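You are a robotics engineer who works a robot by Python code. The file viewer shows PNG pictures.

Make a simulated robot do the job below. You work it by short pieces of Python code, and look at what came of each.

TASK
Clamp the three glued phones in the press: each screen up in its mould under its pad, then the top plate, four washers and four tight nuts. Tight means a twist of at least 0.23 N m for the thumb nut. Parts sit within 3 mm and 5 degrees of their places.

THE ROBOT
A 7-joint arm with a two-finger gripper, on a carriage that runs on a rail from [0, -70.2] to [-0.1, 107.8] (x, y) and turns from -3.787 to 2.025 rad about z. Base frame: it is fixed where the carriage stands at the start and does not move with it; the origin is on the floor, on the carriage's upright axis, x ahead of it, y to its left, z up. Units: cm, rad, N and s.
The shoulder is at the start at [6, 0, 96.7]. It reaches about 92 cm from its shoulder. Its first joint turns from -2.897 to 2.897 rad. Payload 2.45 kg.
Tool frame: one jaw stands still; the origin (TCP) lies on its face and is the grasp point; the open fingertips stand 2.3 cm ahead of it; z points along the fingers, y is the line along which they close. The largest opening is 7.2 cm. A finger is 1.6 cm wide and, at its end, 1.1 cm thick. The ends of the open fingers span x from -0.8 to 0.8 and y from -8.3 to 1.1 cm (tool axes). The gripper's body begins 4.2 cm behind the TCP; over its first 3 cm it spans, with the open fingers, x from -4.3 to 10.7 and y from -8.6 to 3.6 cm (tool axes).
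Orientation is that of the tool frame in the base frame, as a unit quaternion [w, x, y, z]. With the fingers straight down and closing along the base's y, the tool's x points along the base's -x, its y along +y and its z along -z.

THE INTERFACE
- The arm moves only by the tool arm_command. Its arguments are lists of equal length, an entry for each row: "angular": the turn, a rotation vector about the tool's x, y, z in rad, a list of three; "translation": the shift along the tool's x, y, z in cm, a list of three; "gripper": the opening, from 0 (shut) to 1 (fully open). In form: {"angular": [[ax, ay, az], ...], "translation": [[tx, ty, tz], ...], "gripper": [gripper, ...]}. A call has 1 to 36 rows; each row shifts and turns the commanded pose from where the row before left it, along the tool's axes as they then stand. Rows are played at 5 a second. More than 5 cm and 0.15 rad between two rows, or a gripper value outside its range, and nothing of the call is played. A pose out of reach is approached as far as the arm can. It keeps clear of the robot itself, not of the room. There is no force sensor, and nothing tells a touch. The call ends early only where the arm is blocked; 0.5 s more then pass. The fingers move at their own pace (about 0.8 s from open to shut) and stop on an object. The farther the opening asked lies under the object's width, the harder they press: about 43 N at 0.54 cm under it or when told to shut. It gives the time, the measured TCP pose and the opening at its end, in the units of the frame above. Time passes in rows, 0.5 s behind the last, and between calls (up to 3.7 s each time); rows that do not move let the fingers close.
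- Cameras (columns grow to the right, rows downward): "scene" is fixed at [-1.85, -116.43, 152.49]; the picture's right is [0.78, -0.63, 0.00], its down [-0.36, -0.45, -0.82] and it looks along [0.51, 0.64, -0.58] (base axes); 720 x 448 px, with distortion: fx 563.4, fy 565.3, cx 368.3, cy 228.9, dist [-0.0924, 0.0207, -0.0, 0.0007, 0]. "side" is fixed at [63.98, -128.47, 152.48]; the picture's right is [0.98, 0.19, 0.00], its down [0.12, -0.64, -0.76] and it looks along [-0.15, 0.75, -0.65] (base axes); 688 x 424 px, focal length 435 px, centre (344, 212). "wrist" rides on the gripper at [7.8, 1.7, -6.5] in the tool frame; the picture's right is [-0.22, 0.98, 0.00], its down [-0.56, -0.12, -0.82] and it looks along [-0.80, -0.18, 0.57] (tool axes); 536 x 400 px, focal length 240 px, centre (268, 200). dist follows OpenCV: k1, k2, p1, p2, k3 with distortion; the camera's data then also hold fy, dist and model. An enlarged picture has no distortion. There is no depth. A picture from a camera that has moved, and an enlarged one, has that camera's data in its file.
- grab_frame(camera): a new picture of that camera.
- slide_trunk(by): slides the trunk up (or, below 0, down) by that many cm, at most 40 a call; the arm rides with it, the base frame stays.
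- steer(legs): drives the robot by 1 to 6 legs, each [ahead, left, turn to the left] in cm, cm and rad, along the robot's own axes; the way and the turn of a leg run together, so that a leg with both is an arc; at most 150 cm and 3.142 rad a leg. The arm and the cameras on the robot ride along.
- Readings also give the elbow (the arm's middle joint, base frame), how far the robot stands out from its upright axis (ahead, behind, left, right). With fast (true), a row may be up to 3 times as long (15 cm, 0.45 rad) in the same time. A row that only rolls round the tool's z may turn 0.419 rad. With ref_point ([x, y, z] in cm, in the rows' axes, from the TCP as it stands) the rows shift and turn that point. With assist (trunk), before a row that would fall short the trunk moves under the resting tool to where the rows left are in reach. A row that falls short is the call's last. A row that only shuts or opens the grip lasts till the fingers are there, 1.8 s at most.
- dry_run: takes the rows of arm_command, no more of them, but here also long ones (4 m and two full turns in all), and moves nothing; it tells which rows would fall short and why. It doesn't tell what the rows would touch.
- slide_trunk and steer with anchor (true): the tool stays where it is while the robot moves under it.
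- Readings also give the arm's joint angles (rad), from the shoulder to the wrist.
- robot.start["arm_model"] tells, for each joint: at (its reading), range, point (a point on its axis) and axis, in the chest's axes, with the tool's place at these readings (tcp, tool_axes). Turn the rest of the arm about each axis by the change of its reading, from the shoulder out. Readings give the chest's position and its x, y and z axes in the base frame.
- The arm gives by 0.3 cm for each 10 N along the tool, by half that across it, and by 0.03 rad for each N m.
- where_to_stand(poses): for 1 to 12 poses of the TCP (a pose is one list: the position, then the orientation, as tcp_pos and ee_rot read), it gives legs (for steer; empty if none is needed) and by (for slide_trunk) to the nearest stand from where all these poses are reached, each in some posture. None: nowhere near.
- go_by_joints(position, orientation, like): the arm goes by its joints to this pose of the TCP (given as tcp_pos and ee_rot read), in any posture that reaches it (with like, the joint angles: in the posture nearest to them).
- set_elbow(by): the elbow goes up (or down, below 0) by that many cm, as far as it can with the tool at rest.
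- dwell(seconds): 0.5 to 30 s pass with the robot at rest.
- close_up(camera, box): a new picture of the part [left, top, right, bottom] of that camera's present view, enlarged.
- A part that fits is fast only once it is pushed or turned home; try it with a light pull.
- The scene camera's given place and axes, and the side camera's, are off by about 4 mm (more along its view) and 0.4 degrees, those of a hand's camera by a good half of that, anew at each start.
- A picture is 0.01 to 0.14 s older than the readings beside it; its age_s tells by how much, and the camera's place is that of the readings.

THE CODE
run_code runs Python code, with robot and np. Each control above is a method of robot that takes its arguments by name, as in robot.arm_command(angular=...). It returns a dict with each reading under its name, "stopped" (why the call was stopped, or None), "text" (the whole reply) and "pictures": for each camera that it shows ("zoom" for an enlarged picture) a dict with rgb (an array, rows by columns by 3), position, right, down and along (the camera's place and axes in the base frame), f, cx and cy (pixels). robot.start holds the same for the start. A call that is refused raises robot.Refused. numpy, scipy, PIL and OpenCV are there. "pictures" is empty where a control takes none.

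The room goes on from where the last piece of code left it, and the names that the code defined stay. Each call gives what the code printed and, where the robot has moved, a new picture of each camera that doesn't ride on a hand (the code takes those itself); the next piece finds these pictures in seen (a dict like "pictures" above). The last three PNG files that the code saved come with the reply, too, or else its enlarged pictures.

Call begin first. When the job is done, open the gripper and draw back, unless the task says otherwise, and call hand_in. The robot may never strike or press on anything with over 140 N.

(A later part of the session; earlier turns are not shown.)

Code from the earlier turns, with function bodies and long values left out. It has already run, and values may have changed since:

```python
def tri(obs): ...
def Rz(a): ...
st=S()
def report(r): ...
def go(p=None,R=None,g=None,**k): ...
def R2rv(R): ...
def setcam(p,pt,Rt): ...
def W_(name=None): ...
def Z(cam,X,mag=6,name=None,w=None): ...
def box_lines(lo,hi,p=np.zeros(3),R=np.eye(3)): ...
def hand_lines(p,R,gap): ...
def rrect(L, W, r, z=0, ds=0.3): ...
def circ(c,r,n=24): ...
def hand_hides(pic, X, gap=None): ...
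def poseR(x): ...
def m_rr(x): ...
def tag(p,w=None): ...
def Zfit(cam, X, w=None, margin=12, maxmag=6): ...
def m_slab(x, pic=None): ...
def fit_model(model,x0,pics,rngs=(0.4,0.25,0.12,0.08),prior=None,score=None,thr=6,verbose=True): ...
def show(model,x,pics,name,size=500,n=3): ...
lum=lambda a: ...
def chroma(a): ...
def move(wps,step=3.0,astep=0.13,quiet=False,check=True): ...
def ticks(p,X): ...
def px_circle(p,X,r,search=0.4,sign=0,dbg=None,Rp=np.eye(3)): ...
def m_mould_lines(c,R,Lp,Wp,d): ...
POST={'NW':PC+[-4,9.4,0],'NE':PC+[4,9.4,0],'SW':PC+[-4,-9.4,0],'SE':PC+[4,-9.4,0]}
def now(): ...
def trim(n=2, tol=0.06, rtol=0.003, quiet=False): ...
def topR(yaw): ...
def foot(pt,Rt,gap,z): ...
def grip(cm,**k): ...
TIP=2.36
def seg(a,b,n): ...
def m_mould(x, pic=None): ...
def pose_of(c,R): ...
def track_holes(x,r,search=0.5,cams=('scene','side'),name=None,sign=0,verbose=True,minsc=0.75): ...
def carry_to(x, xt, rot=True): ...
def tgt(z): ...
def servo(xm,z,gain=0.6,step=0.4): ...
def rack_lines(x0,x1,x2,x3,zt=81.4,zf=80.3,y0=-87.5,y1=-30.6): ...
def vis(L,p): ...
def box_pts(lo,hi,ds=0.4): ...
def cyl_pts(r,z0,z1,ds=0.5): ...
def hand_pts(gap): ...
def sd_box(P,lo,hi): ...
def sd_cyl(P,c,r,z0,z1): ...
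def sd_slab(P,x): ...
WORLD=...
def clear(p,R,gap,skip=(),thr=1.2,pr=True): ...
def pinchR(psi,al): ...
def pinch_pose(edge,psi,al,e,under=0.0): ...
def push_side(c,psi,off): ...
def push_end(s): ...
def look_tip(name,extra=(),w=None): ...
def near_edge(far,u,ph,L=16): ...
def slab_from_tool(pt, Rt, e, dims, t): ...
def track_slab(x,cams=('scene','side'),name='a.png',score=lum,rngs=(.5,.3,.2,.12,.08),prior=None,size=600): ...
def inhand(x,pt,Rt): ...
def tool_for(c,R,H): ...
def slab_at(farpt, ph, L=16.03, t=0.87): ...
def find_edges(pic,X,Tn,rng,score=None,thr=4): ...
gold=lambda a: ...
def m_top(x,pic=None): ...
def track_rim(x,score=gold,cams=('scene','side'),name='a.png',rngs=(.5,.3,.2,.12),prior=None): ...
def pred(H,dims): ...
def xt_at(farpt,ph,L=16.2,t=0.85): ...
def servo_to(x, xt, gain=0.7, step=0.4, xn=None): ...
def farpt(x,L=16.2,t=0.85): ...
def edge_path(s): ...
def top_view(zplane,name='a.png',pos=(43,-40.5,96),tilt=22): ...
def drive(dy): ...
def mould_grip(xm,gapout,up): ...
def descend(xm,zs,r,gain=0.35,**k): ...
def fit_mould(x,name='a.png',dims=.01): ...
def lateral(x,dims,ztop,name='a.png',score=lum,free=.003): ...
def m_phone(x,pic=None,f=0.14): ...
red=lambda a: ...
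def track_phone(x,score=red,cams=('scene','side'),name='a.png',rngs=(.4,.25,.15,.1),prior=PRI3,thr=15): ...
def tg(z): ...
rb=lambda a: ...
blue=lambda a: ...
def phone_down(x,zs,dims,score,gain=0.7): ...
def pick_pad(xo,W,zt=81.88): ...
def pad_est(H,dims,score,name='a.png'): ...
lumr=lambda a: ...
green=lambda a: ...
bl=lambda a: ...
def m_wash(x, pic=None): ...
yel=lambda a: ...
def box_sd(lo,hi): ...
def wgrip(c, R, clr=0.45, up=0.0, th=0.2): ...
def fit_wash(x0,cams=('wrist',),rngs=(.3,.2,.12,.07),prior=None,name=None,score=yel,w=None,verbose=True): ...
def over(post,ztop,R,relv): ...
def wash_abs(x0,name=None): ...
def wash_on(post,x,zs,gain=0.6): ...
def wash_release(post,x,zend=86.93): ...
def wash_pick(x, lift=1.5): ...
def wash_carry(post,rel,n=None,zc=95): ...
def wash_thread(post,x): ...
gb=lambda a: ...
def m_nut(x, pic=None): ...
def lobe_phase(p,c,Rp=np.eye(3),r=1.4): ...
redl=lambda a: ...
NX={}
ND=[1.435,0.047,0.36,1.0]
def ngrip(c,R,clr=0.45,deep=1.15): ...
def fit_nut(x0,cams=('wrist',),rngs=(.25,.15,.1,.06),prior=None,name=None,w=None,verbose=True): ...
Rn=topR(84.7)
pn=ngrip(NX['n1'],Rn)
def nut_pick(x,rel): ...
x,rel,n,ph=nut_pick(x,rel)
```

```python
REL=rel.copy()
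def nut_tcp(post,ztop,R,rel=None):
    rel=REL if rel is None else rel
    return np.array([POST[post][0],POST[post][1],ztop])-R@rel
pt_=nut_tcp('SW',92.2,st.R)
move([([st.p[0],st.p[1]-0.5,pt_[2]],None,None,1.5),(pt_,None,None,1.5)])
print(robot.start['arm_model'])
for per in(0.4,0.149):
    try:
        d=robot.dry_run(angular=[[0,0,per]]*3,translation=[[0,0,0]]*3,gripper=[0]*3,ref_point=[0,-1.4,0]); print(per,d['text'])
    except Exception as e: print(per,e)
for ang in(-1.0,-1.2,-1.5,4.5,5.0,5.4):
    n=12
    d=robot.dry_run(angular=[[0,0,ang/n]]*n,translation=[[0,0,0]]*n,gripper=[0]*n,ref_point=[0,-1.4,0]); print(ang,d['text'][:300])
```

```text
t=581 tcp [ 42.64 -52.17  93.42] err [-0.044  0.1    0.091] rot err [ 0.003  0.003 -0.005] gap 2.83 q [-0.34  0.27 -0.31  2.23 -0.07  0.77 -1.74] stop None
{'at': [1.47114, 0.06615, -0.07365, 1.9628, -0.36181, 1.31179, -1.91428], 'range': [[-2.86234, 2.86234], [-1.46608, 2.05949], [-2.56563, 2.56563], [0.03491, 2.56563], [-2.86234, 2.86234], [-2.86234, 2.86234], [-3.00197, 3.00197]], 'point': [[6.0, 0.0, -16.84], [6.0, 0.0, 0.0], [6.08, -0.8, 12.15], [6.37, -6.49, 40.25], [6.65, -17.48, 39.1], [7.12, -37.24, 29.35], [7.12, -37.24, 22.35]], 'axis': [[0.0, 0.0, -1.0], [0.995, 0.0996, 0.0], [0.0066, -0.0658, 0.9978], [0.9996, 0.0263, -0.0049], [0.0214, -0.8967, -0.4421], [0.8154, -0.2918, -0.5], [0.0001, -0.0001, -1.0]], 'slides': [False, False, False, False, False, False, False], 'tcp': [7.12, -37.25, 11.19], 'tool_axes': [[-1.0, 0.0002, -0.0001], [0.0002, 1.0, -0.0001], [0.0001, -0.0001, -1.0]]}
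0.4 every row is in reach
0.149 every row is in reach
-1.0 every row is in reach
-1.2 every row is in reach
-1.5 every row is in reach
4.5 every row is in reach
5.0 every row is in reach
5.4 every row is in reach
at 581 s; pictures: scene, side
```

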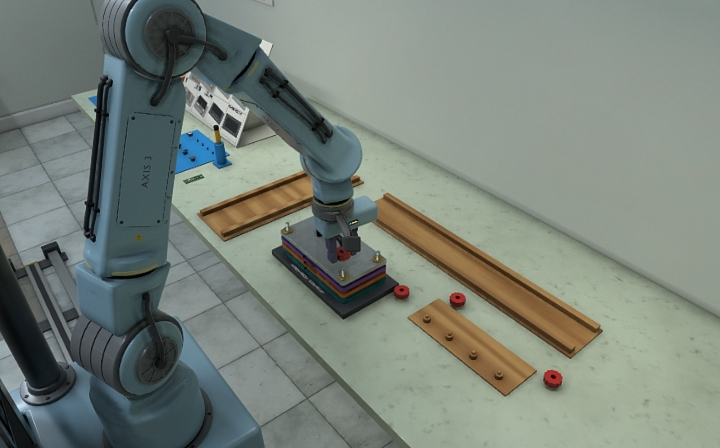

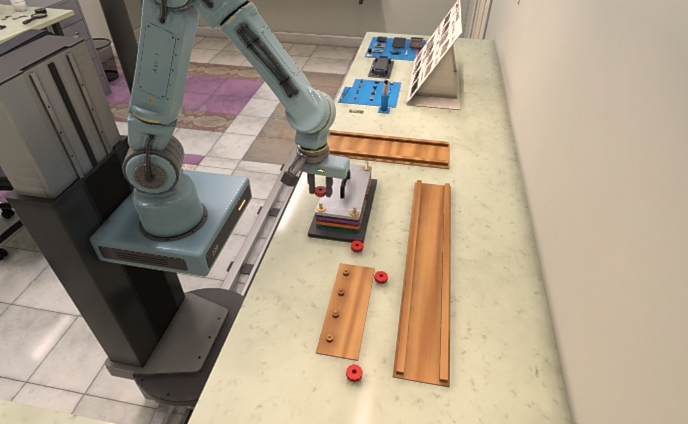

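```python
def yaw_now(): return st.yaw
def turn(deg,dz=0.0,per=0.3,ref=None,g=None,quiet=True):
    # clockwise (seen from above) about the point ref of the tool; dz: down along the tool
    ref=np.array([REL[0],REL[1],0.]) if ref is None else np.array(ref,float); g=st.g if g is None else g
    a=np.radians(deg); n=max(1,int(np.ceil(abs(a)/per-1e-9))); assert n<=36
    r=robot.arm_command(angular=[[0,0,a/n]]*n,translation=[[0,0,dz/n]]*n,gripper=[float(g)]*n,ref_point=ref.tolist())
    c=st.p+st.R@ref+st.R[:,2]*dz; st.R=st.R@Rz(deg); st.p=c-st.R@ref; st.g=g; st.last=r; st.yaw-=deg
    if r['stopped'] or 'out of reach' in r['text'] or 'blocked' in r['text']:
        print('STOPPED',r['text']); report(r); raise RuntimeError('stopped')
    if not quiet: report(r)
    return r
def cen(post):
    pt,Rt=now(); c=pt+Rt@REL; e=R2rv(Rt@st.R.T)
    return np.array([c[0]-POST[post][0],c[1]-POST[post][1],c[2]]),e
st.yaw=84.7
turn(-55); print(round(st.yaw),*cen('SW'),np.round(st.last['joint angles'],2),st.last['elbow'],st.last['clock'])
for i in range(5):
    turn(60); print(round(st.yaw),*cen('SW'),np.round(st.last['joint angles'],2),st.last['elbow'],st.last['clock'])
```

```text
Traceback (most recent call last):
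  File "code136", line 16, in <module>
    turn(-55); print(round(st.yaw),*cen('SW'),np.round(st.last['joint angles'],2),st.last['elbow'],st.last['clock'])
    ~~~~^^^^^
  File "code136", line 6, in turn
    r=robot.arm_command(angular=[[0,0,a/n]]*n,translation=[[0,0,dz/n]]*n,gripper=[float(g)]*n,ref_point=ref.tolist())
Refused: row 1 steps farther than a row can; nothing moved
at 581 s; pictures: scene, side
```

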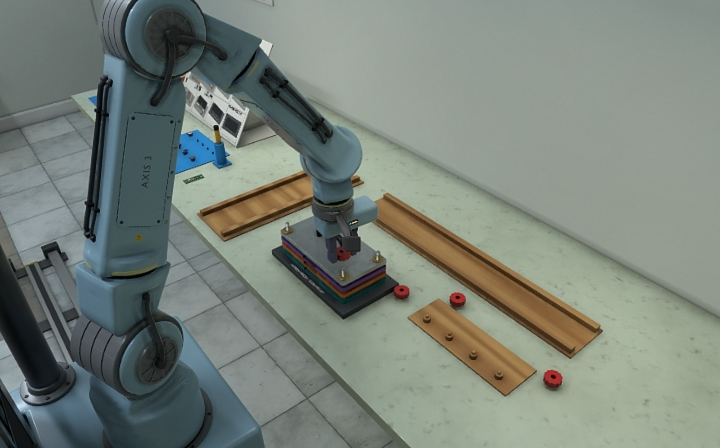

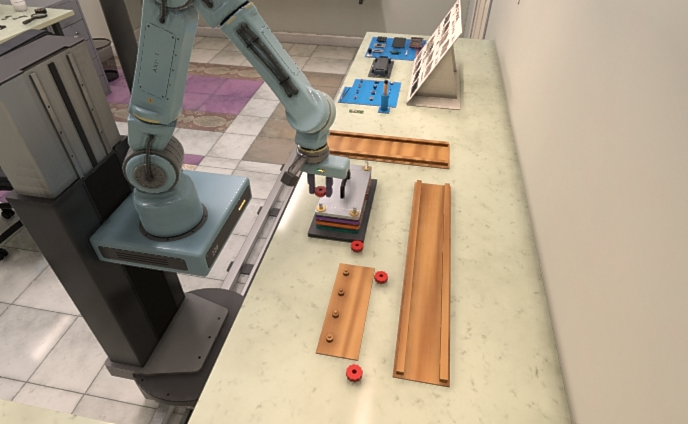

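```python
turn.__defaults__=(0.0,0.148,None,None,True)
import time; t0=time.time()
turn(-50); print(round(st.yaw),*cen('SW'),np.round(st.last['joint angles'],2),st.last['elbow'],st.last['clock'])
for i in range(5):
    turn(60); print(round(st.yaw),*cen('SW'),np.round(st.last['joint angles'],2),st.last['elbow'],st.last['clock'])
print(time.time()-t0)
```

```text
135 [ 0.108  0.017 92.159] [ 0.003 -0.002 -0.002] [-0.16  0.27 -0.14  2.22 -0.13  0.76 -2.57] [19.86, -53.03, 135.03] 583.0
75 [ 0.019 -0.034 92.151] [0.002 0.001 0.002] [-0.4   0.28 -0.38  2.23 -0.03  0.77 -1.6 ] [19.97, -50.64, 134.77] 585.1
15 [ 0.073  0.036 92.195] [-0.001  0.003 -0.001] [-0.63  0.34 -0.63  2.19  0.09  0.82 -0.68] [20.59, -47.08, 133.84] 587.2
-45 [-0.031  0.11  92.286] [ 0.001  0.    -0.001] [-0.82  0.44 -0.91  2.15  0.26  0.9   0.13] [21.45, -42.89, 132.49] 589.2
-105 [ 0.081  0.066 92.181] [-0.001 -0.001 -0.004] [-0.95  0.61 -1.2   2.15  0.46  1.05  0.86] [23.32, -37.31, 129.25] 591.2
-165 [-0.01   0.088 92.127] [-0.001  0.001  0.003] [-1.04  0.83 -1.48  2.18  0.6   1.31  1.55] [24.58, -30.61, 123.62] 593.2
12.536432981491089
at 593 s; pictures: scene, side
```

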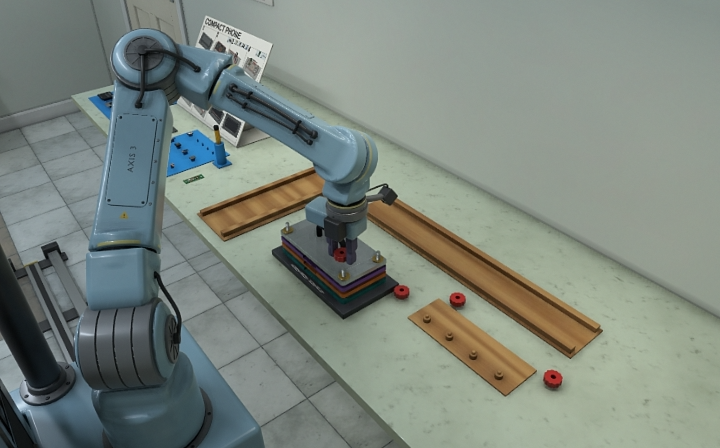

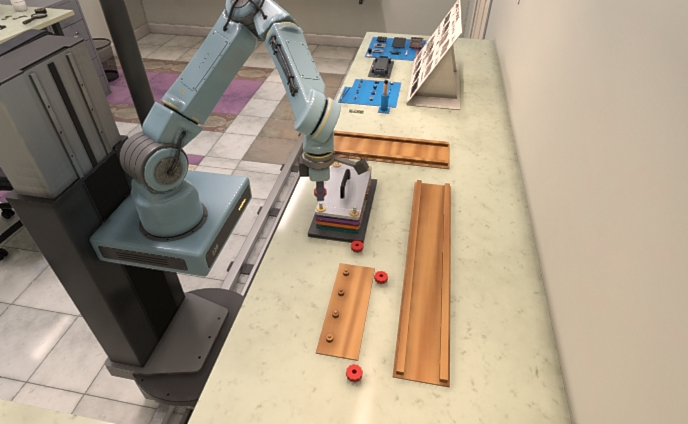

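```python
turn(-75)
def nut_abs(name=None,verbose=True):
    w=W_(); pt,Rt=w['pt'],w['Rt']; c=pt+Rt@REL; ya=np.degrees(np.arctan2(Rt[1,1],Rt[0,1]))
    x,_,_,_=fit_nut(np.array(list(c)+[ya-15,0,0]),cams=('side','scene'),prior=[1,1,1,3,1,1,.003,.01,.02,.01],name=name,w=w,verbose=False)
    if verbose: print('nut',x[:6],'pred',c)
    return x
go(st.p+[0,0,-1.7],step=0.5)
x=nut_abs('a.png'); print(x[:2]-POST['SW'][:2])
Z('side',x[:3]-[0,0,1.5],6,'b.png');look_tip('c.png');
```

```text
t=596 tcp [ 45.35 -52.5   91.58] err [-0.085 -0.03  -0.049] rot err [ 0.001 -0.001 -0.   ] gap 2.83 q [-0.89  0.57 -1.08  2.17  0.47  0.96  0.66] stop None
nut [ 44.062 -52.426  90.459 -15.992  -1.359  -1.578] pred [ 44.016 -52.397  90.473]
[0.007 0.004]
at 597 s; pictures: scene, side, a.png, b.png, c.png
```

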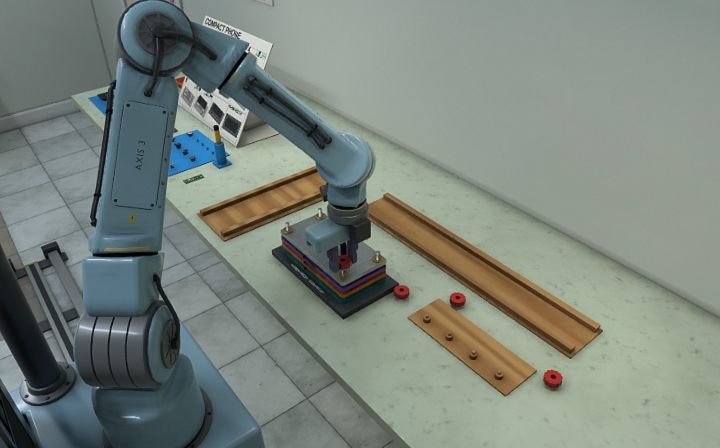

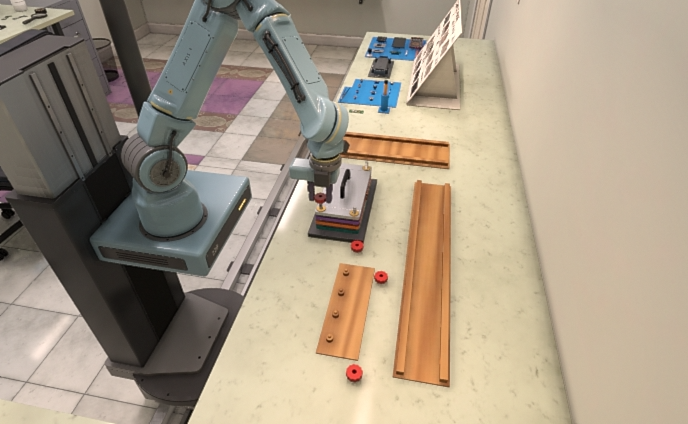

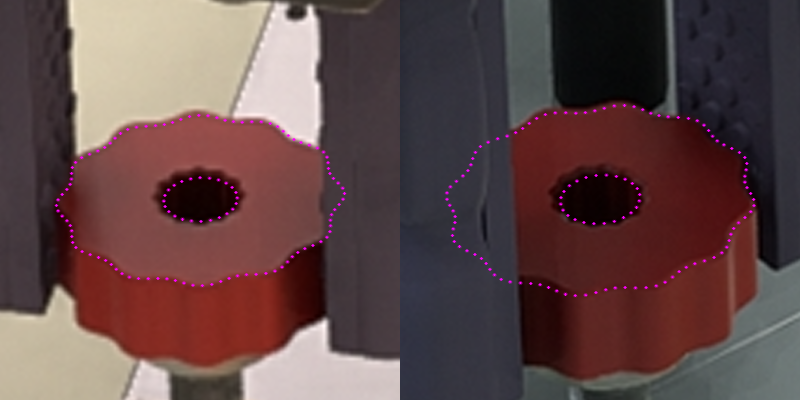

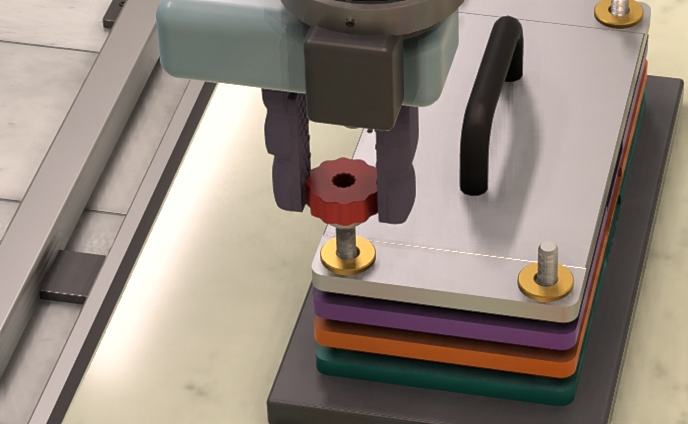

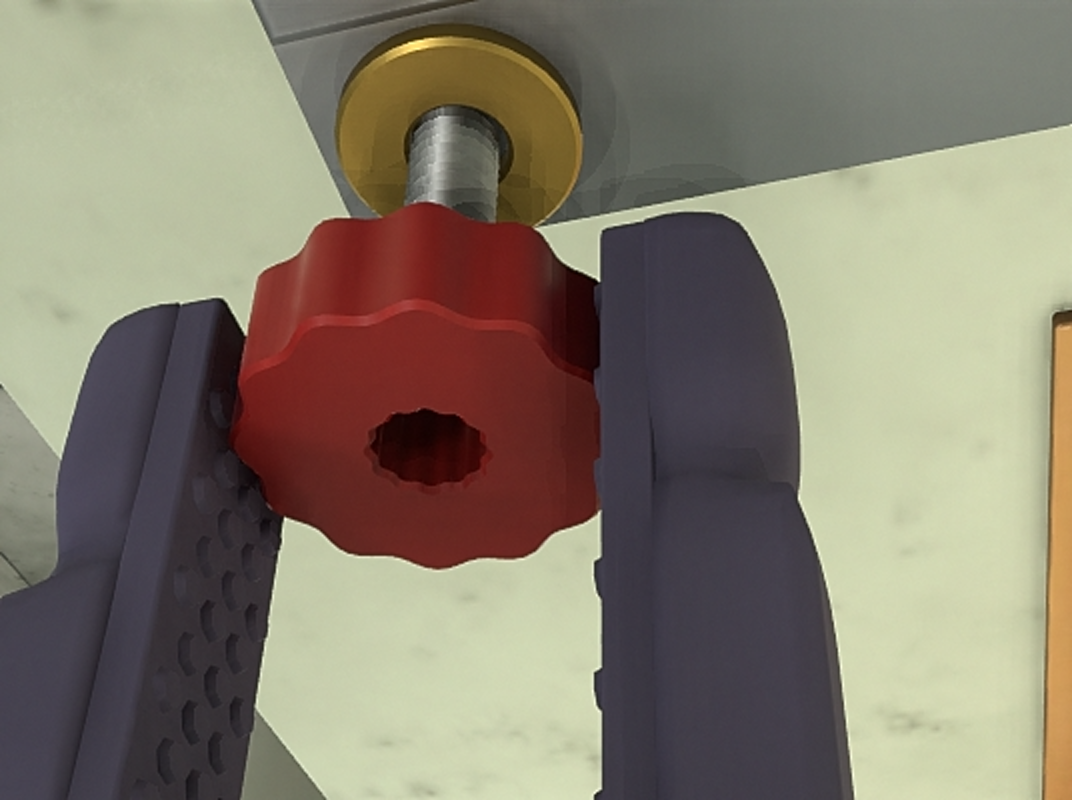

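```python
def zcmd(): return (st.p+st.R@REL)[2]
P=np.array(POST['SW'][:2])
for i in range(6):
    d=np.concatenate([np.clip((P-x[:2])*0.3,-.05,.05),[-0.2]]); go(st.p+d,step=0.2,quiet=True)
    x=nut_abs('a.png',verbose=False); print('cmd',round(zcmd(),2),'nut',x[:2]-P,round(x[2],3),x[3:6],'lag',round(x[2]-zcmd(),2),cen('SW'))
    if x[2]-zcmd()>0.2: break
fit_nut(x); Z('side',x[:3]-[0,0,1.5],6,'b.png');
```

```text
cmd 90.3 nut [-0.056 -0.114] 90.26 [-15.976  -1.823  -1.034] lag -0.04 (array([ 0.023, -0.089, 90.298]), array([ 0.001, -0.002, -0.   ]))
cmd 90.1 nut [ 0.023 -0.003] 90.081 [-16.215  -1.778  -0.951] lag -0.02 (array([ 0.061, -0.042, 90.052]), array([ 0.001, -0.004, -0.001]))
cmd 89.9 nut [-0.017 -0.035] 89.894 [-15.797  -1.588  -1.112] lag -0.01 (array([ 0.032,  0.004, 89.985]), array([ 0.   , -0.003, -0.001]))
cmd 89.7 nut [-0.047 -0.028] 89.692 [-16.482  -1.963  -0.951] lag -0.01 (array([-0.025,  0.024, 89.7  ]), array([-0.001, -0.003, -0.001]))
cmd 89.5 nut [-0.047 -0.03 ] 89.456 [-15.754  -1.535  -1.161] lag -0.04 (array([-0.041, -0.   , 89.502]), array([ 0.002, -0.002, -0.001]))
cmd 89.3 nut [ 0.073 -0.026] 89.294 [-15.688  -1.674  -1.112] lag -0.01 (array([ 0.134, -0.002, 89.404]), array([-0.001, -0.001, -0.001]))
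fit [ 44.169 -52.469  89.339 -15.358  -0.076   0.102   1.435   0.051   0.389   1.   ] n [84] med 0.0063
  in tool [-0.005 -1.4    1.194] normal [ 0.     0.003 -1.   ] valley off closing axis -0.0
at 601 s; pictures: scene, side, a.png, b.png
```

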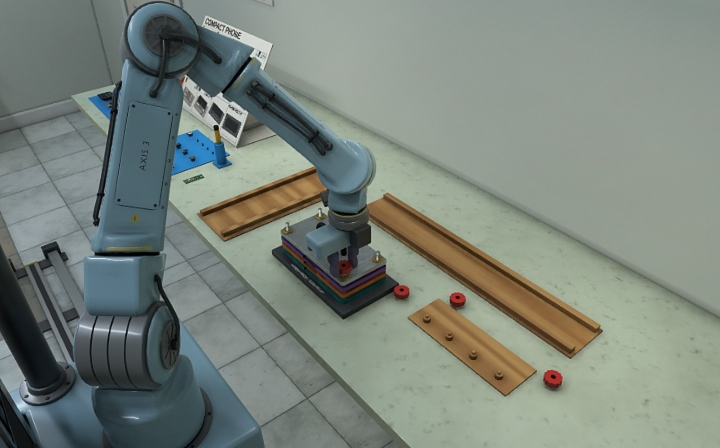

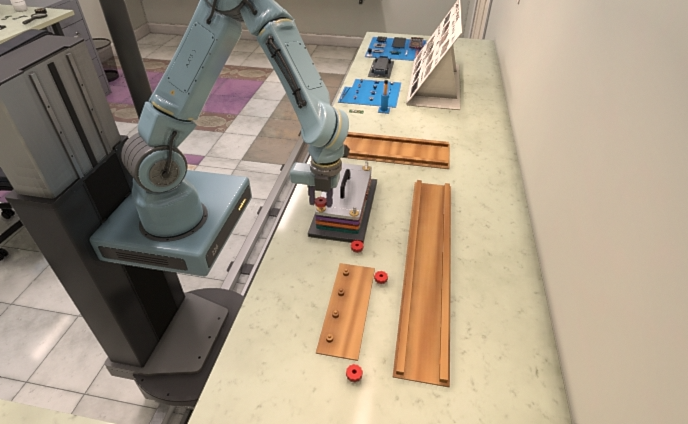

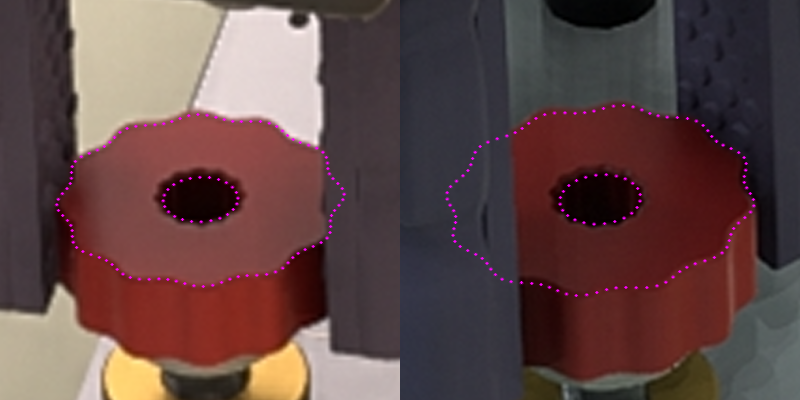

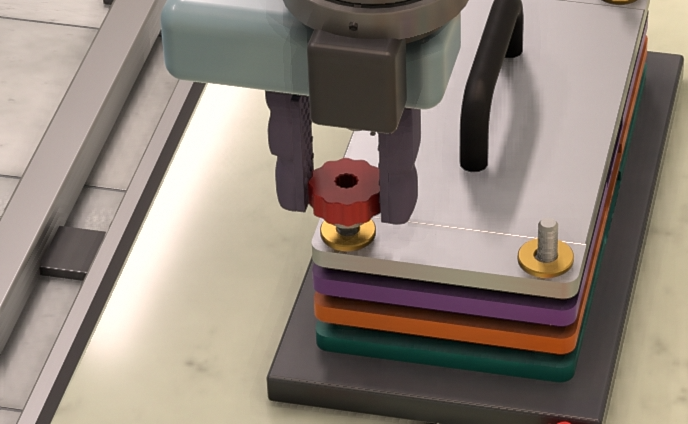

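```python
for i in range(5):
    d=np.concatenate([np.clip((P-x[:2])*0.3,-.05,.05),[-0.15]]); go(st.p+d,step=0.2,quiet=True)
    x=nut_abs('a.png',verbose=False); print('cmd',round(zcmd(),2),'nut',x[:2]-P,round(x[2],3),x[3:6],'lag',round(x[2]-zcmd(),2),cen('SW'))
    if x[2]-zcmd()>0.17: break
fit_nut(x); Z('side',x[:3]-[0,0,1.5],6,'b.png');
```

```text
cmd 89.15 nut [ 0.041 -0.023] 89.07 [-15.255  -1.943  -0.921] lag -0.08 (array([ 0.098, -0.021, 89.124]), array([ 0.   , -0.002, -0.   ]))
cmd 89.0 nut [ 0.011 -0.043] 88.886 [-16.124  -2.05   -1.334] lag -0.11 (array([ 0.073,  0.023, 88.987]), array([ 0.002, -0.001, -0.   ]))
cmd 88.85 nut [ 0.011 -0.047] 88.888 [-16.247  -2.075  -1.336] lag 0.04 (array([ 0.072,  0.023, 88.983]), array([ 0.002, -0.001, -0.001]))
cmd 88.7 nut [ 0.011 -0.053] 88.893 [-16.442  -2.087  -1.316] lag 0.19 (array([ 0.075,  0.024, 88.987]), array([ 0.002, -0.001, -0.001]))
fit [ 44.104 -52.462  88.88  -15.474  -0.316   0.066   1.435   0.051   0.392   1.   ] n [83] med 0.0068
  in tool [-0.024 -1.406  1.235] normal [ 0.007  0.004 -1.   ] valley off closing axis -0.1
at 602 s; pictures: scene, side, a.png, b.png
```

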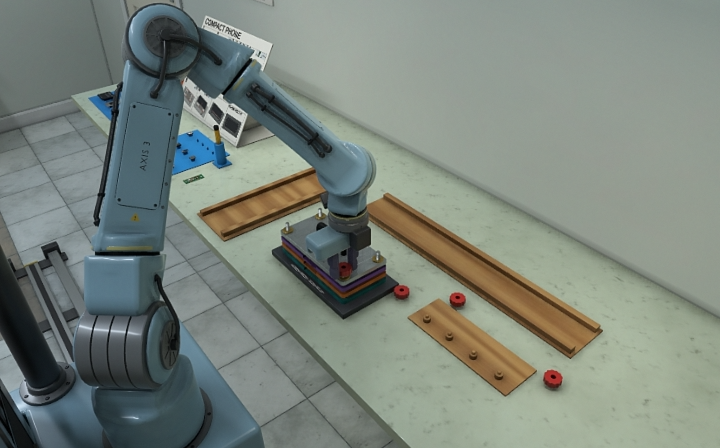

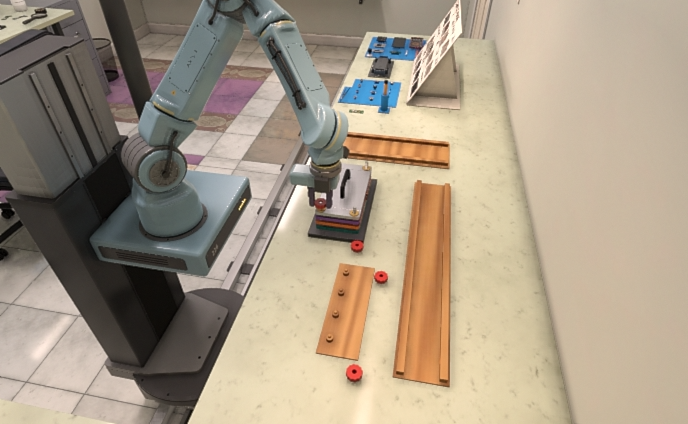

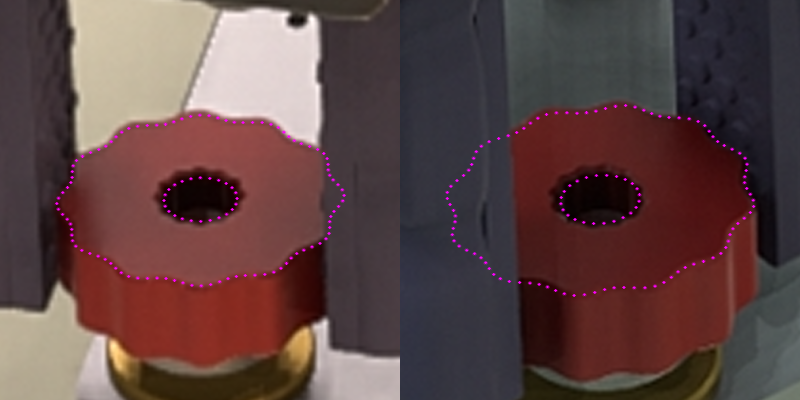

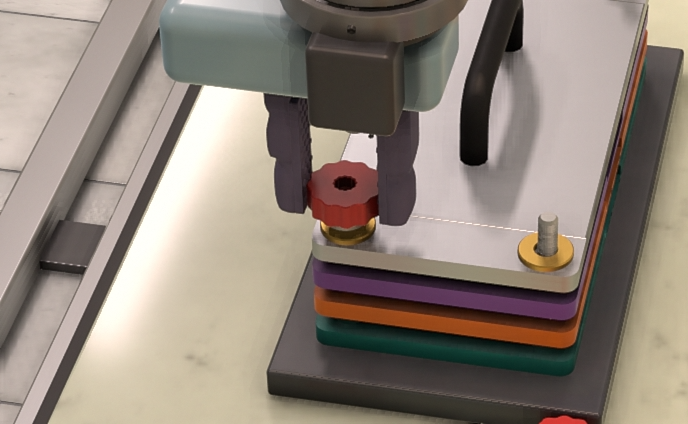

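```python
REL=np.array([0.0,-1.40,1.19])
print('cmd centre',(st.p+st.R@REL))
for i in range(2):
    turn(60,dz=0.02); print(round(st.yaw),*cen('SW'),st.last['finger_gap'],np.round(st.last['joint angles'],3))
    pt,Rt=now(); fit_nut(np.array(list(pt+Rt@REL)+[st.yaw+90-15,0,0]),name='a.png')
Z('side',[44,-52.4,88],6,'b.png');Z('scene',[44,-52.4,88],6,'c.png');
```

```text
cmd centre [ 44.035 -52.359  88.639]
-150 [-0.027 -0.056 88.912] [-0.002 -0.002  0.004] 2.83 [-0.97   0.798 -1.328  2.206  0.674  1.154  1.344]
fit [ 44.09  -52.486  88.966 -75.261  -0.539   0.087   1.435   0.052   0.391   1.   ] n [84] med 0.0038
  in tool [ 0.053 -1.369  1.136] normal [ 0.009  0.006 -1.   ] valley off closing axis -0.2
-210 [ 0.019 -0.048 88.833] [-0.003 -0.001 -0.001] 2.83 [-1.035  1.035 -1.559  2.251  0.723  1.461  2.108]
fit [  44.022  -52.419   88.8   -135.353    1.551   -0.349    1.435    0.052    0.38     1.   ] n [81] med 0.0065
  in tool [-0.075 -1.424  1.222] normal [-0.022 -0.011 -1.   ] valley off closing axis 0.0
at 606 s; pictures: scene, side, a.png, b.png, c.png
```

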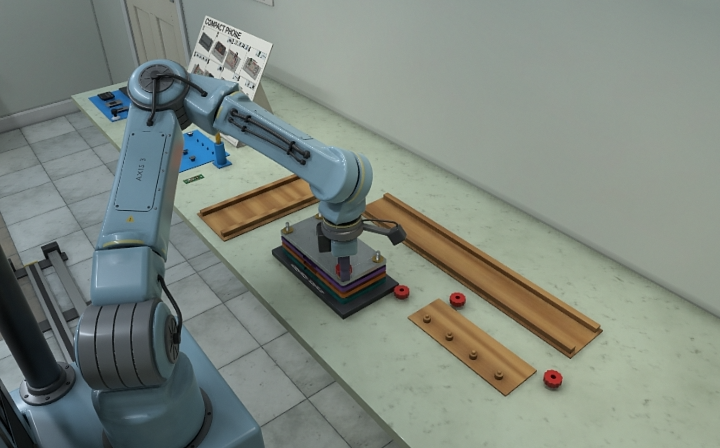

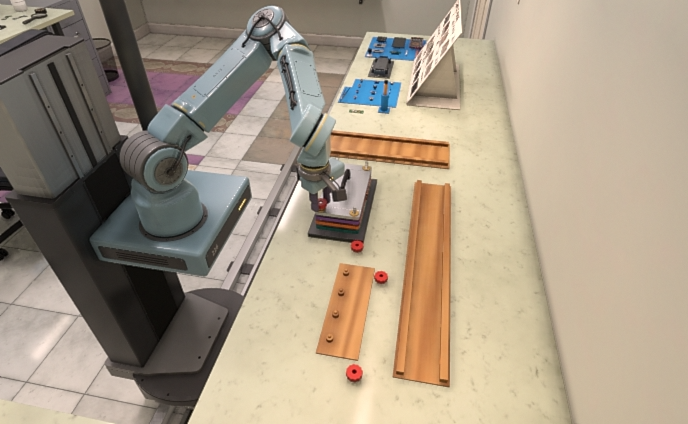

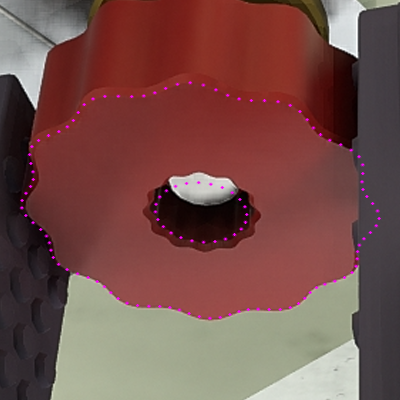

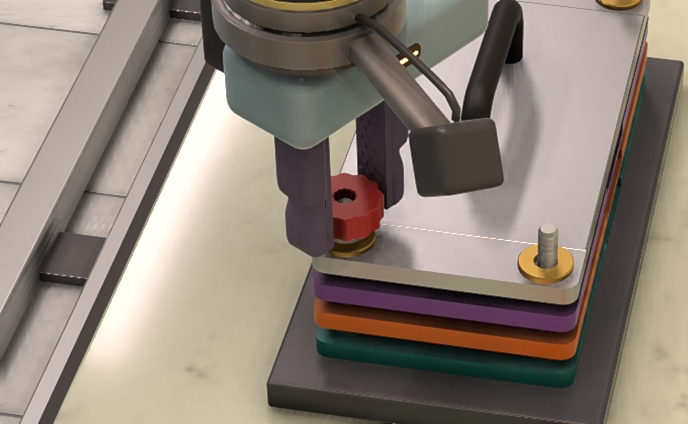

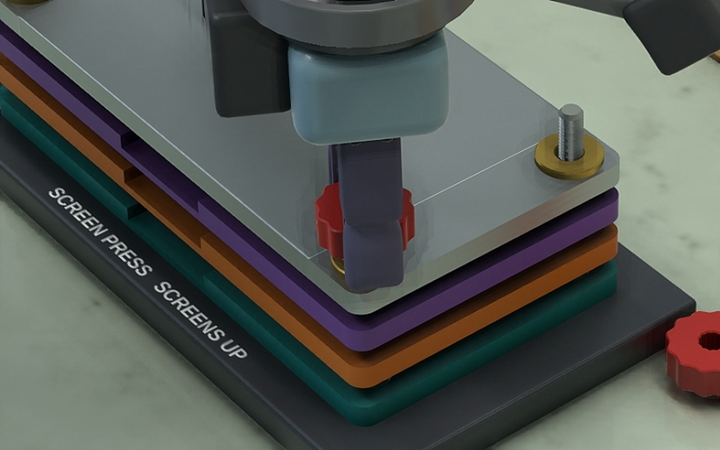

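```python
OFF=0.6; GO=4.1
class NS_: pass
nut=NS_(); nut.z=88.85; nut.post='SW'
def nut_seen(name=None,cams=('side','scene'),yaw0=None,z=None):
    P=POST[nut.post]; z=nut.z if z is None else z; w=W_()
    if yaw0 is None:
        p=tag(Z('side',[P[0],P[1],z],6,w=w),w); yaw0=np.degrees(np.angle(lobe_phase(p,np.array([P[0],P[1],z]))))/12
    x,_,_,_=fit_nut(np.array([P[0],P[1],z,yaw0,0,0]),cams=cams,prior=[.1,.1,1,5,.3,.3,.003,.01,.02,.01],name=name,w=w,verbose=False,rngs=(.15,.1,.06))
    return x
def let_go():
    p=nut_tcp(nut.post,nut.z,st.R); go([st.p[0],st.p[1],p[2]],step=0.3,quiet=True) if abs(p[2]-st.p[2])>0.1 else None
    grip(GO,quiet=True); go(nut_tcp(nut.post,nut.z,st.R,REL-[0,OFF,0]),step=0.3,quiet=True)
def swing(to):
    while abs(st.yaw-to)>1e-6:
        d=np.clip(st.yaw-to,-300,300); turn(d,ref=[0,REL[1]-OFF,0])
let_go(); swing(-90.3)
x=nut_seen('a.png'); print(x[:6],st.yaw)
Z('side',[44,-52.4,88],6,'b.png');look_tip('c.png');
```

```text
[ 44.061 -52.476  88.839  14.514  -0.252  -0.128] -90.3
at 612 s; pictures: scene, side, a.png, b.png, c.png
```

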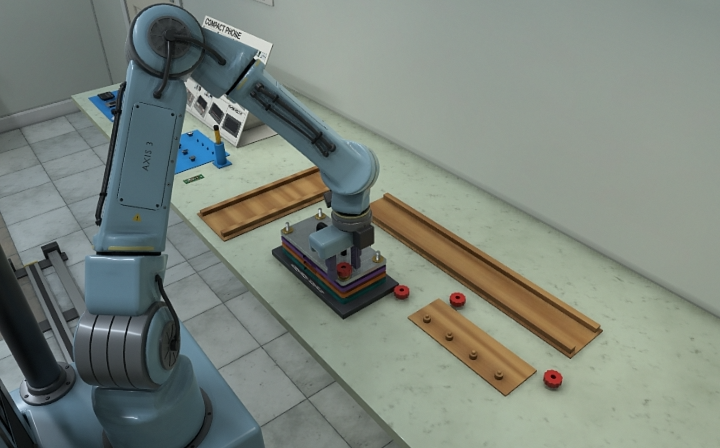

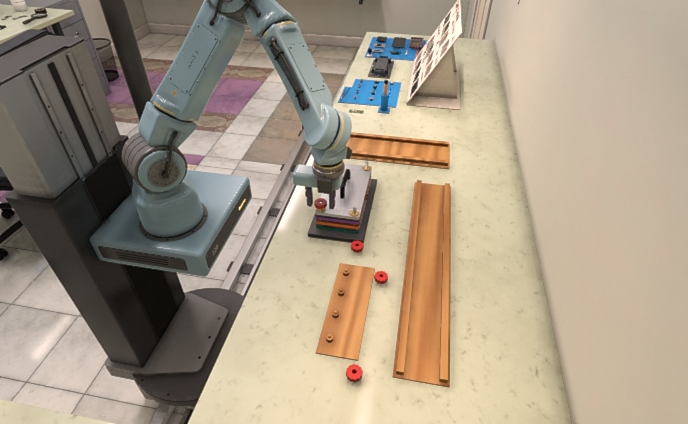

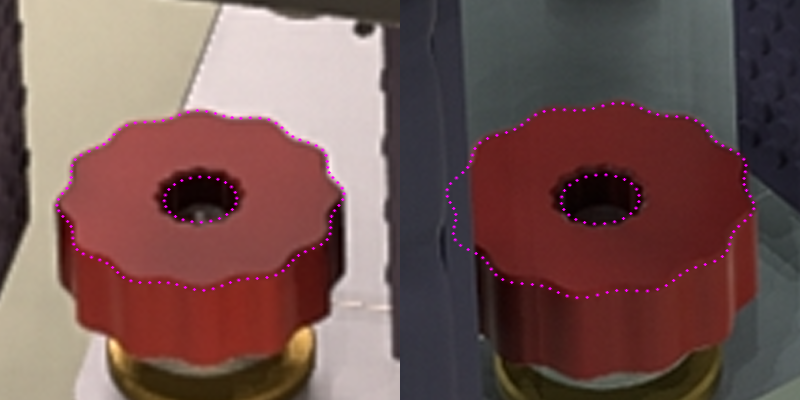

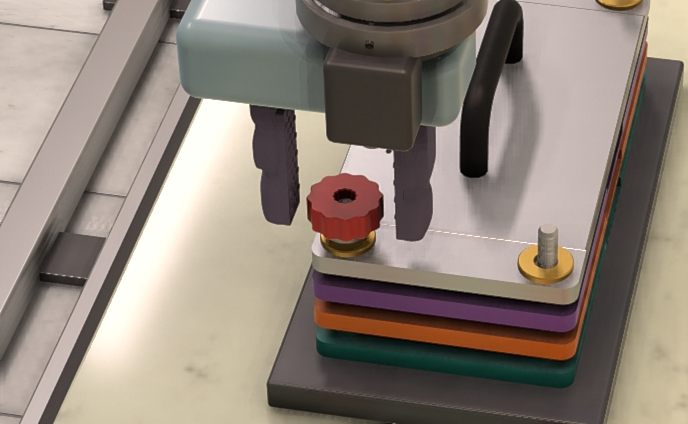

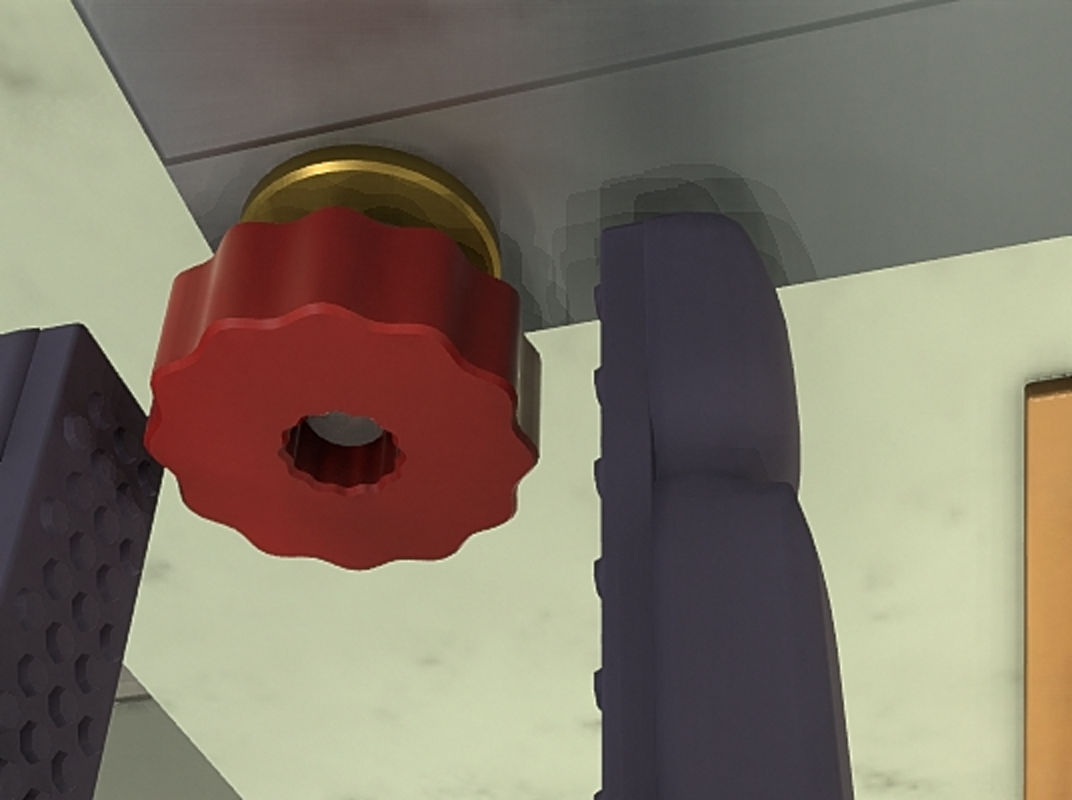

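```python
def nut_wrist(name=None,verbose=False,ph0=0):
    w=W_(); P=POST[nut.post]; c=np.array([P[0],P[1],nut.z]); ya=np.degrees(np.arctan2(w['Rt'][1,1],w['Rt'][0,1]))
    return fit_nut(np.array(list(c)+[ya-15+ph0,0,0]),prior=[1,1,.04,10,.5,.5,.003,.01,.02,.01],name=name,w=w,verbose=verbose)
def regrip(g=0):
    x,rel,n,ph=nut_wrist()
    if abs(ph)>1.5: turn(-ph,ref=[0,REL[1]-OFF,0])
    d=rel-REL-[0,-0.03,0]; assert abs(d[0])<0.35 and -1.0<d[1]<-0.25,(rel,)
    nom=np.array([0,-OFF,0]); d=nom+(d-nom)*[0.6,0.7,0]
    go(st.p+st.R@d,step=0.3,quiet=True); grip(3.2,quiet=True); grip(g,quiet=True)
    x,rel,n,ph2=nut_wrist(); print('regrip yaw',round(st.yaw,1),'ph',round(ph,1),'->',round(ph2,1),'rel',rel,'gap',st.last['finger_gap'],'cmd centre',(st.p+st.R@REL)-[*POST[nut.post][:2],nut.z])
PITCH=0.125
def screw(deg,piece=110,lim=0.007):
    done=0
    while done<deg-1e-6:
        d=min(piece,deg-done); turn(d,dz=PITCH*d/360); done+=d; nut.z-=PITCH*d/360; nut.turned+=d
        c,e=cen(nut.post); print('  yaw',round(st.yaw),'turned',round(nut.turned),'c',c,'rot',e,'gap',st.last['finger_gap'],'j7',round(st.last['joint angles'][6],2))
        if e[2]>lim: print('  LAG'); return False
    return True
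nut.z=x[2]; nut.turned=120
swing(119.7); regrip(); screw(330)
let_go(); swing(-90.3); x=nut_seen('a.png'); print(x[:6],nut.z); nut.z=x[2]
```

```text
regrip yaw 119.7 ph -0.5 -> 0.3 rel [-0.036 -1.427  1.261] gap 2.83 cmd centre [-0.072 -0.083  0.011]
  yaw 10 turned 230 c [ 0.034  0.011 88.865] rot [ 0.003  0.001 -0.001] gap 2.83 j7 -0.63
  yaw -100 turned 340 c [-0.018 -0.14  88.918] rot [-0.003 -0.002 -0.007] gap 2.83 j7 0.76
  yaw -210 turned 450 c [-0.057 -0.159 88.807] rot [ 0.     0.002 -0.003] gap 2.83 j7 2.11
[ 44.07  -52.47   88.713  15.461  -0.242  -0.113] 88.72481286293574
at 633 s; pictures: scene, side, a.png
```

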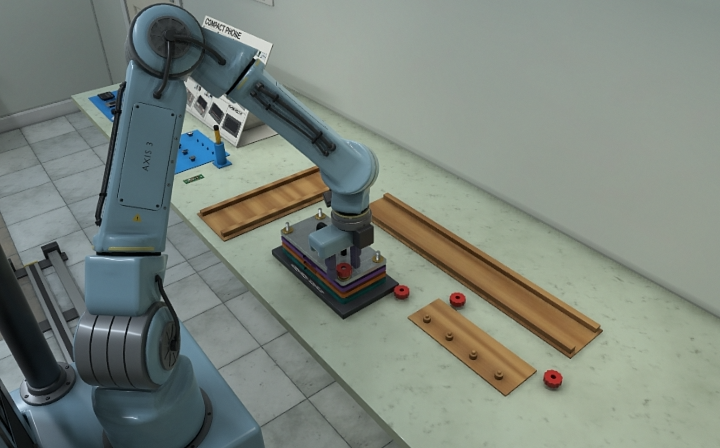

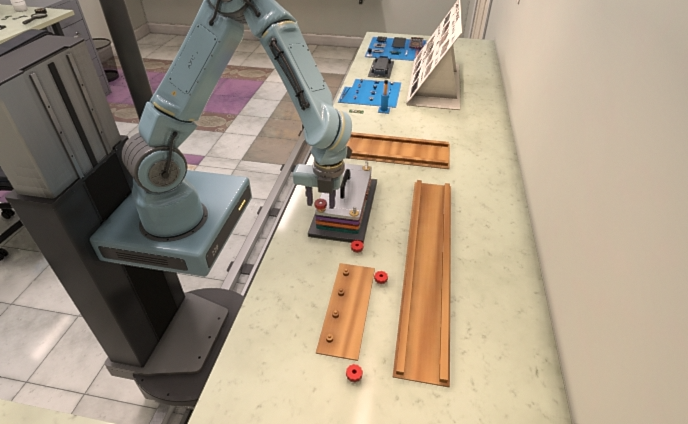

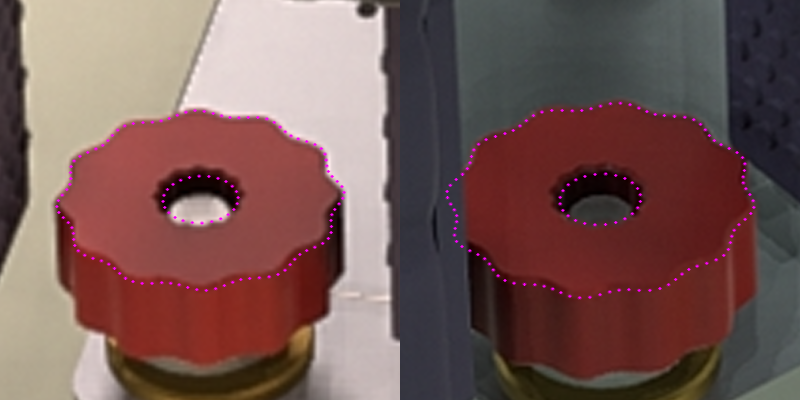

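```python
swing(119.7); regrip(); screw(330)
let_go(); swing(-90.3); x=nut_seen('a.png'); print(x[:6],nut.z); nut.z=x[2]
NZ={'SW':nut.z}; NT={'SW':nut.turned}
go(st.p+[0,0,6],step=1.5)
Z('side',[44,-52.4,88],6,'b.png');Z('scene',[44,-52.4,88],6,'c.png');
```

```text
regrip yaw 119.7 ph -0.1 -> 0.4 rel [-0.096 -1.443  1.412] gap 2.84 cmd centre [-0.108 -0.047  0.012]
  yaw 10 turned 560 c [-0.057 -0.013 88.858] rot [ 0.005 -0.002 -0.   ] gap 2.84 j7 -0.62
  yaw -100 turned 670 c [ 0.026 -0.101 88.87 ] rot [-0.004 -0.004 -0.005] gap 2.84 j7 0.75
  yaw -210 turned 780 c [-0.063 -0.116 88.849] rot [-0.002  0.003 -0.003] gap 2.84 j7 2.12
[ 44.061 -52.486  88.605 -13.836  -0.148  -0.229] 88.59855936014192
t=655 tcp [ 45.93 -52.31  96.09] err [-0.125  0.13   0.301] rot err [ 0.    -0.     0.002] gap 4.1 q [-0.95  0.52 -1.16  2.09  0.31  1.08  0.72] stop None
at 655 s; pictures: scene, side, a.png, b.png, c.png
```

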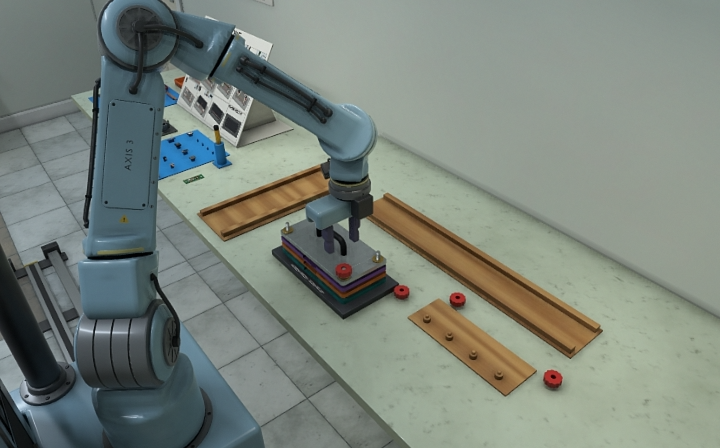

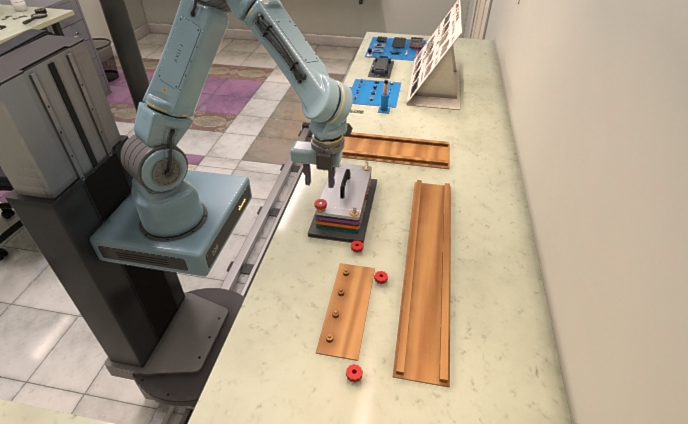

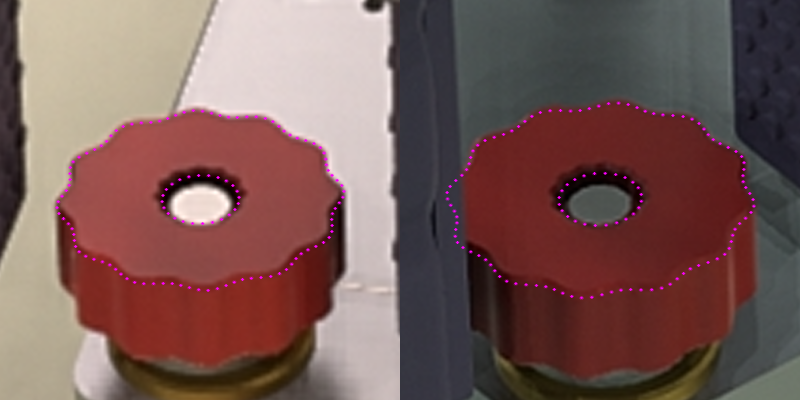

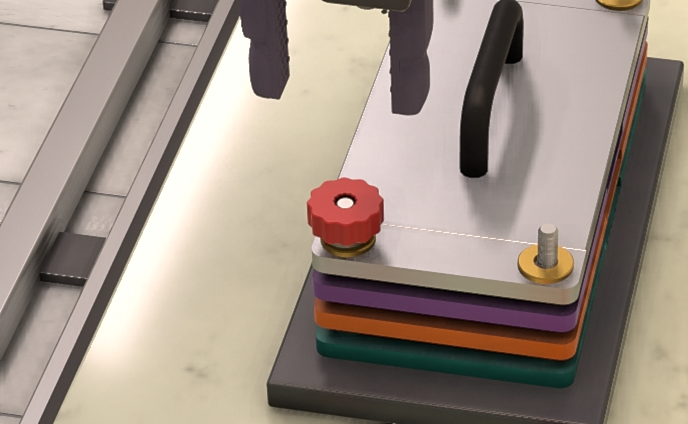

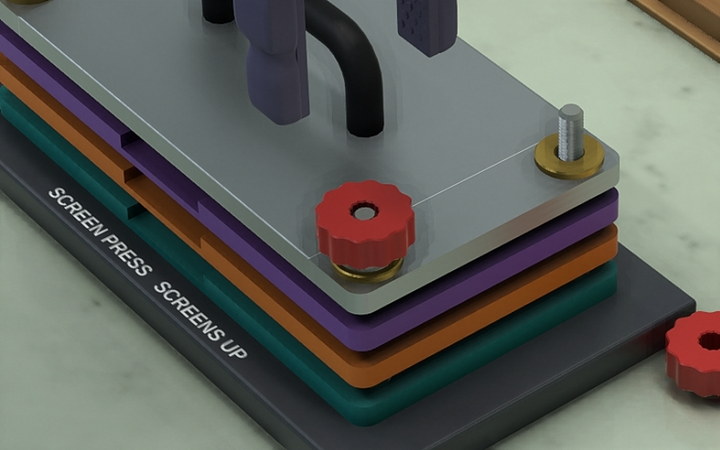

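```python
def nut_on_table(k):
    X=NX[k][:3]; w=W_(); pics=[tag(Z(c,X,6,w=w),w) for c in('scene','side')]
    obs=[px_circle(p,X,0.41,0.4,1)[0] for p in pics]; c,res=tri(obs)
    ph=np.degrees(np.angle(sum(lobe_phase(p,c) for p in pics)))/12; print(k,c,res,round(ph,1),'moved',c-X)
    return np.array(list(c)+[ph,0,0])
def nut_hover(k,yaw,zc=97):
    x=nut_on_table(k); assert np.linalg.norm(x[:3]-NX[k][:3])<0.15
    yaw=yaw+((x[3]+15-yaw+15)%30-15); Rn=topR(yaw); pn=ngrip(x,Rn); clear(pn,Rn,3.9,skip=('table','floor',k),thr=1.6)
    wps=[([st.p[0],st.p[1],zc],None,None,2)]
    if abs(yaw-st.yaw)>170: wps.append(((np.array([st.p[0],st.p[1],zc])+[pn[0],pn[1],zc])/2,topR((yaw+st.yaw)/2),3.9/7.2,2.5))
    move(wps+[([pn[0],pn[1],zc],Rn,3.9/7.2,2.5),(pn+[0,0,4],None,None,2.0),(pn+[0,0,1.9],None,None,1.0)]); st.yaw=yaw; trim()
    return fit_nut(x,prior=[1,1,.05,10,1,1,.003,.01,.02,.01],name='a.png')
WORLD.pop('n1'); WORLD['nSW']=box_sd([POST['SW'][0]-1.5,POST['SW'][1]-1.5,86.6],[POST['SW'][0]+1.5,POST['SW'][1]+1.5,88.7])
x,rel,n,ph=nut_hover('n2',-68.1)
look_tip('b.png'); Z('side',[54,-55,85],5,'c.png');
```

```text
n2 [ 53.648 -57.562  81.577] [0.007, 0.007] 6.7 moved [ 0.008 -0.03   0.021]
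[(0.56, 'fixed', 'base'), (1.5, 'cam', 'stack'), (1.5, 'cam', 'top')]
t=658 tcp [ 55.33 -56.81  84.96] err [-0.083  0.049  0.273] rot err [-0.002 -0.003  0.001] gap 3.89 q [-0.5   0.79 -0.79  1.87  0.52  0.94  0.24] stop None
trim 1 err [-0.009 -0.01  -0.07 ] rot [-0.003 -0.003  0.001]
fit [ 53.646 -57.505  81.569   6.595   0.215  -0.072   1.435   0.052   0.386   1.   ] n [93] med 0.0041
  in tool [ 0.073 -1.874  3.045] normal [-0.007 -0.    -1.   ] valley off closing axis -0.2
at 659 s; pictures: scene, side, a.png, b.png, c.png
```

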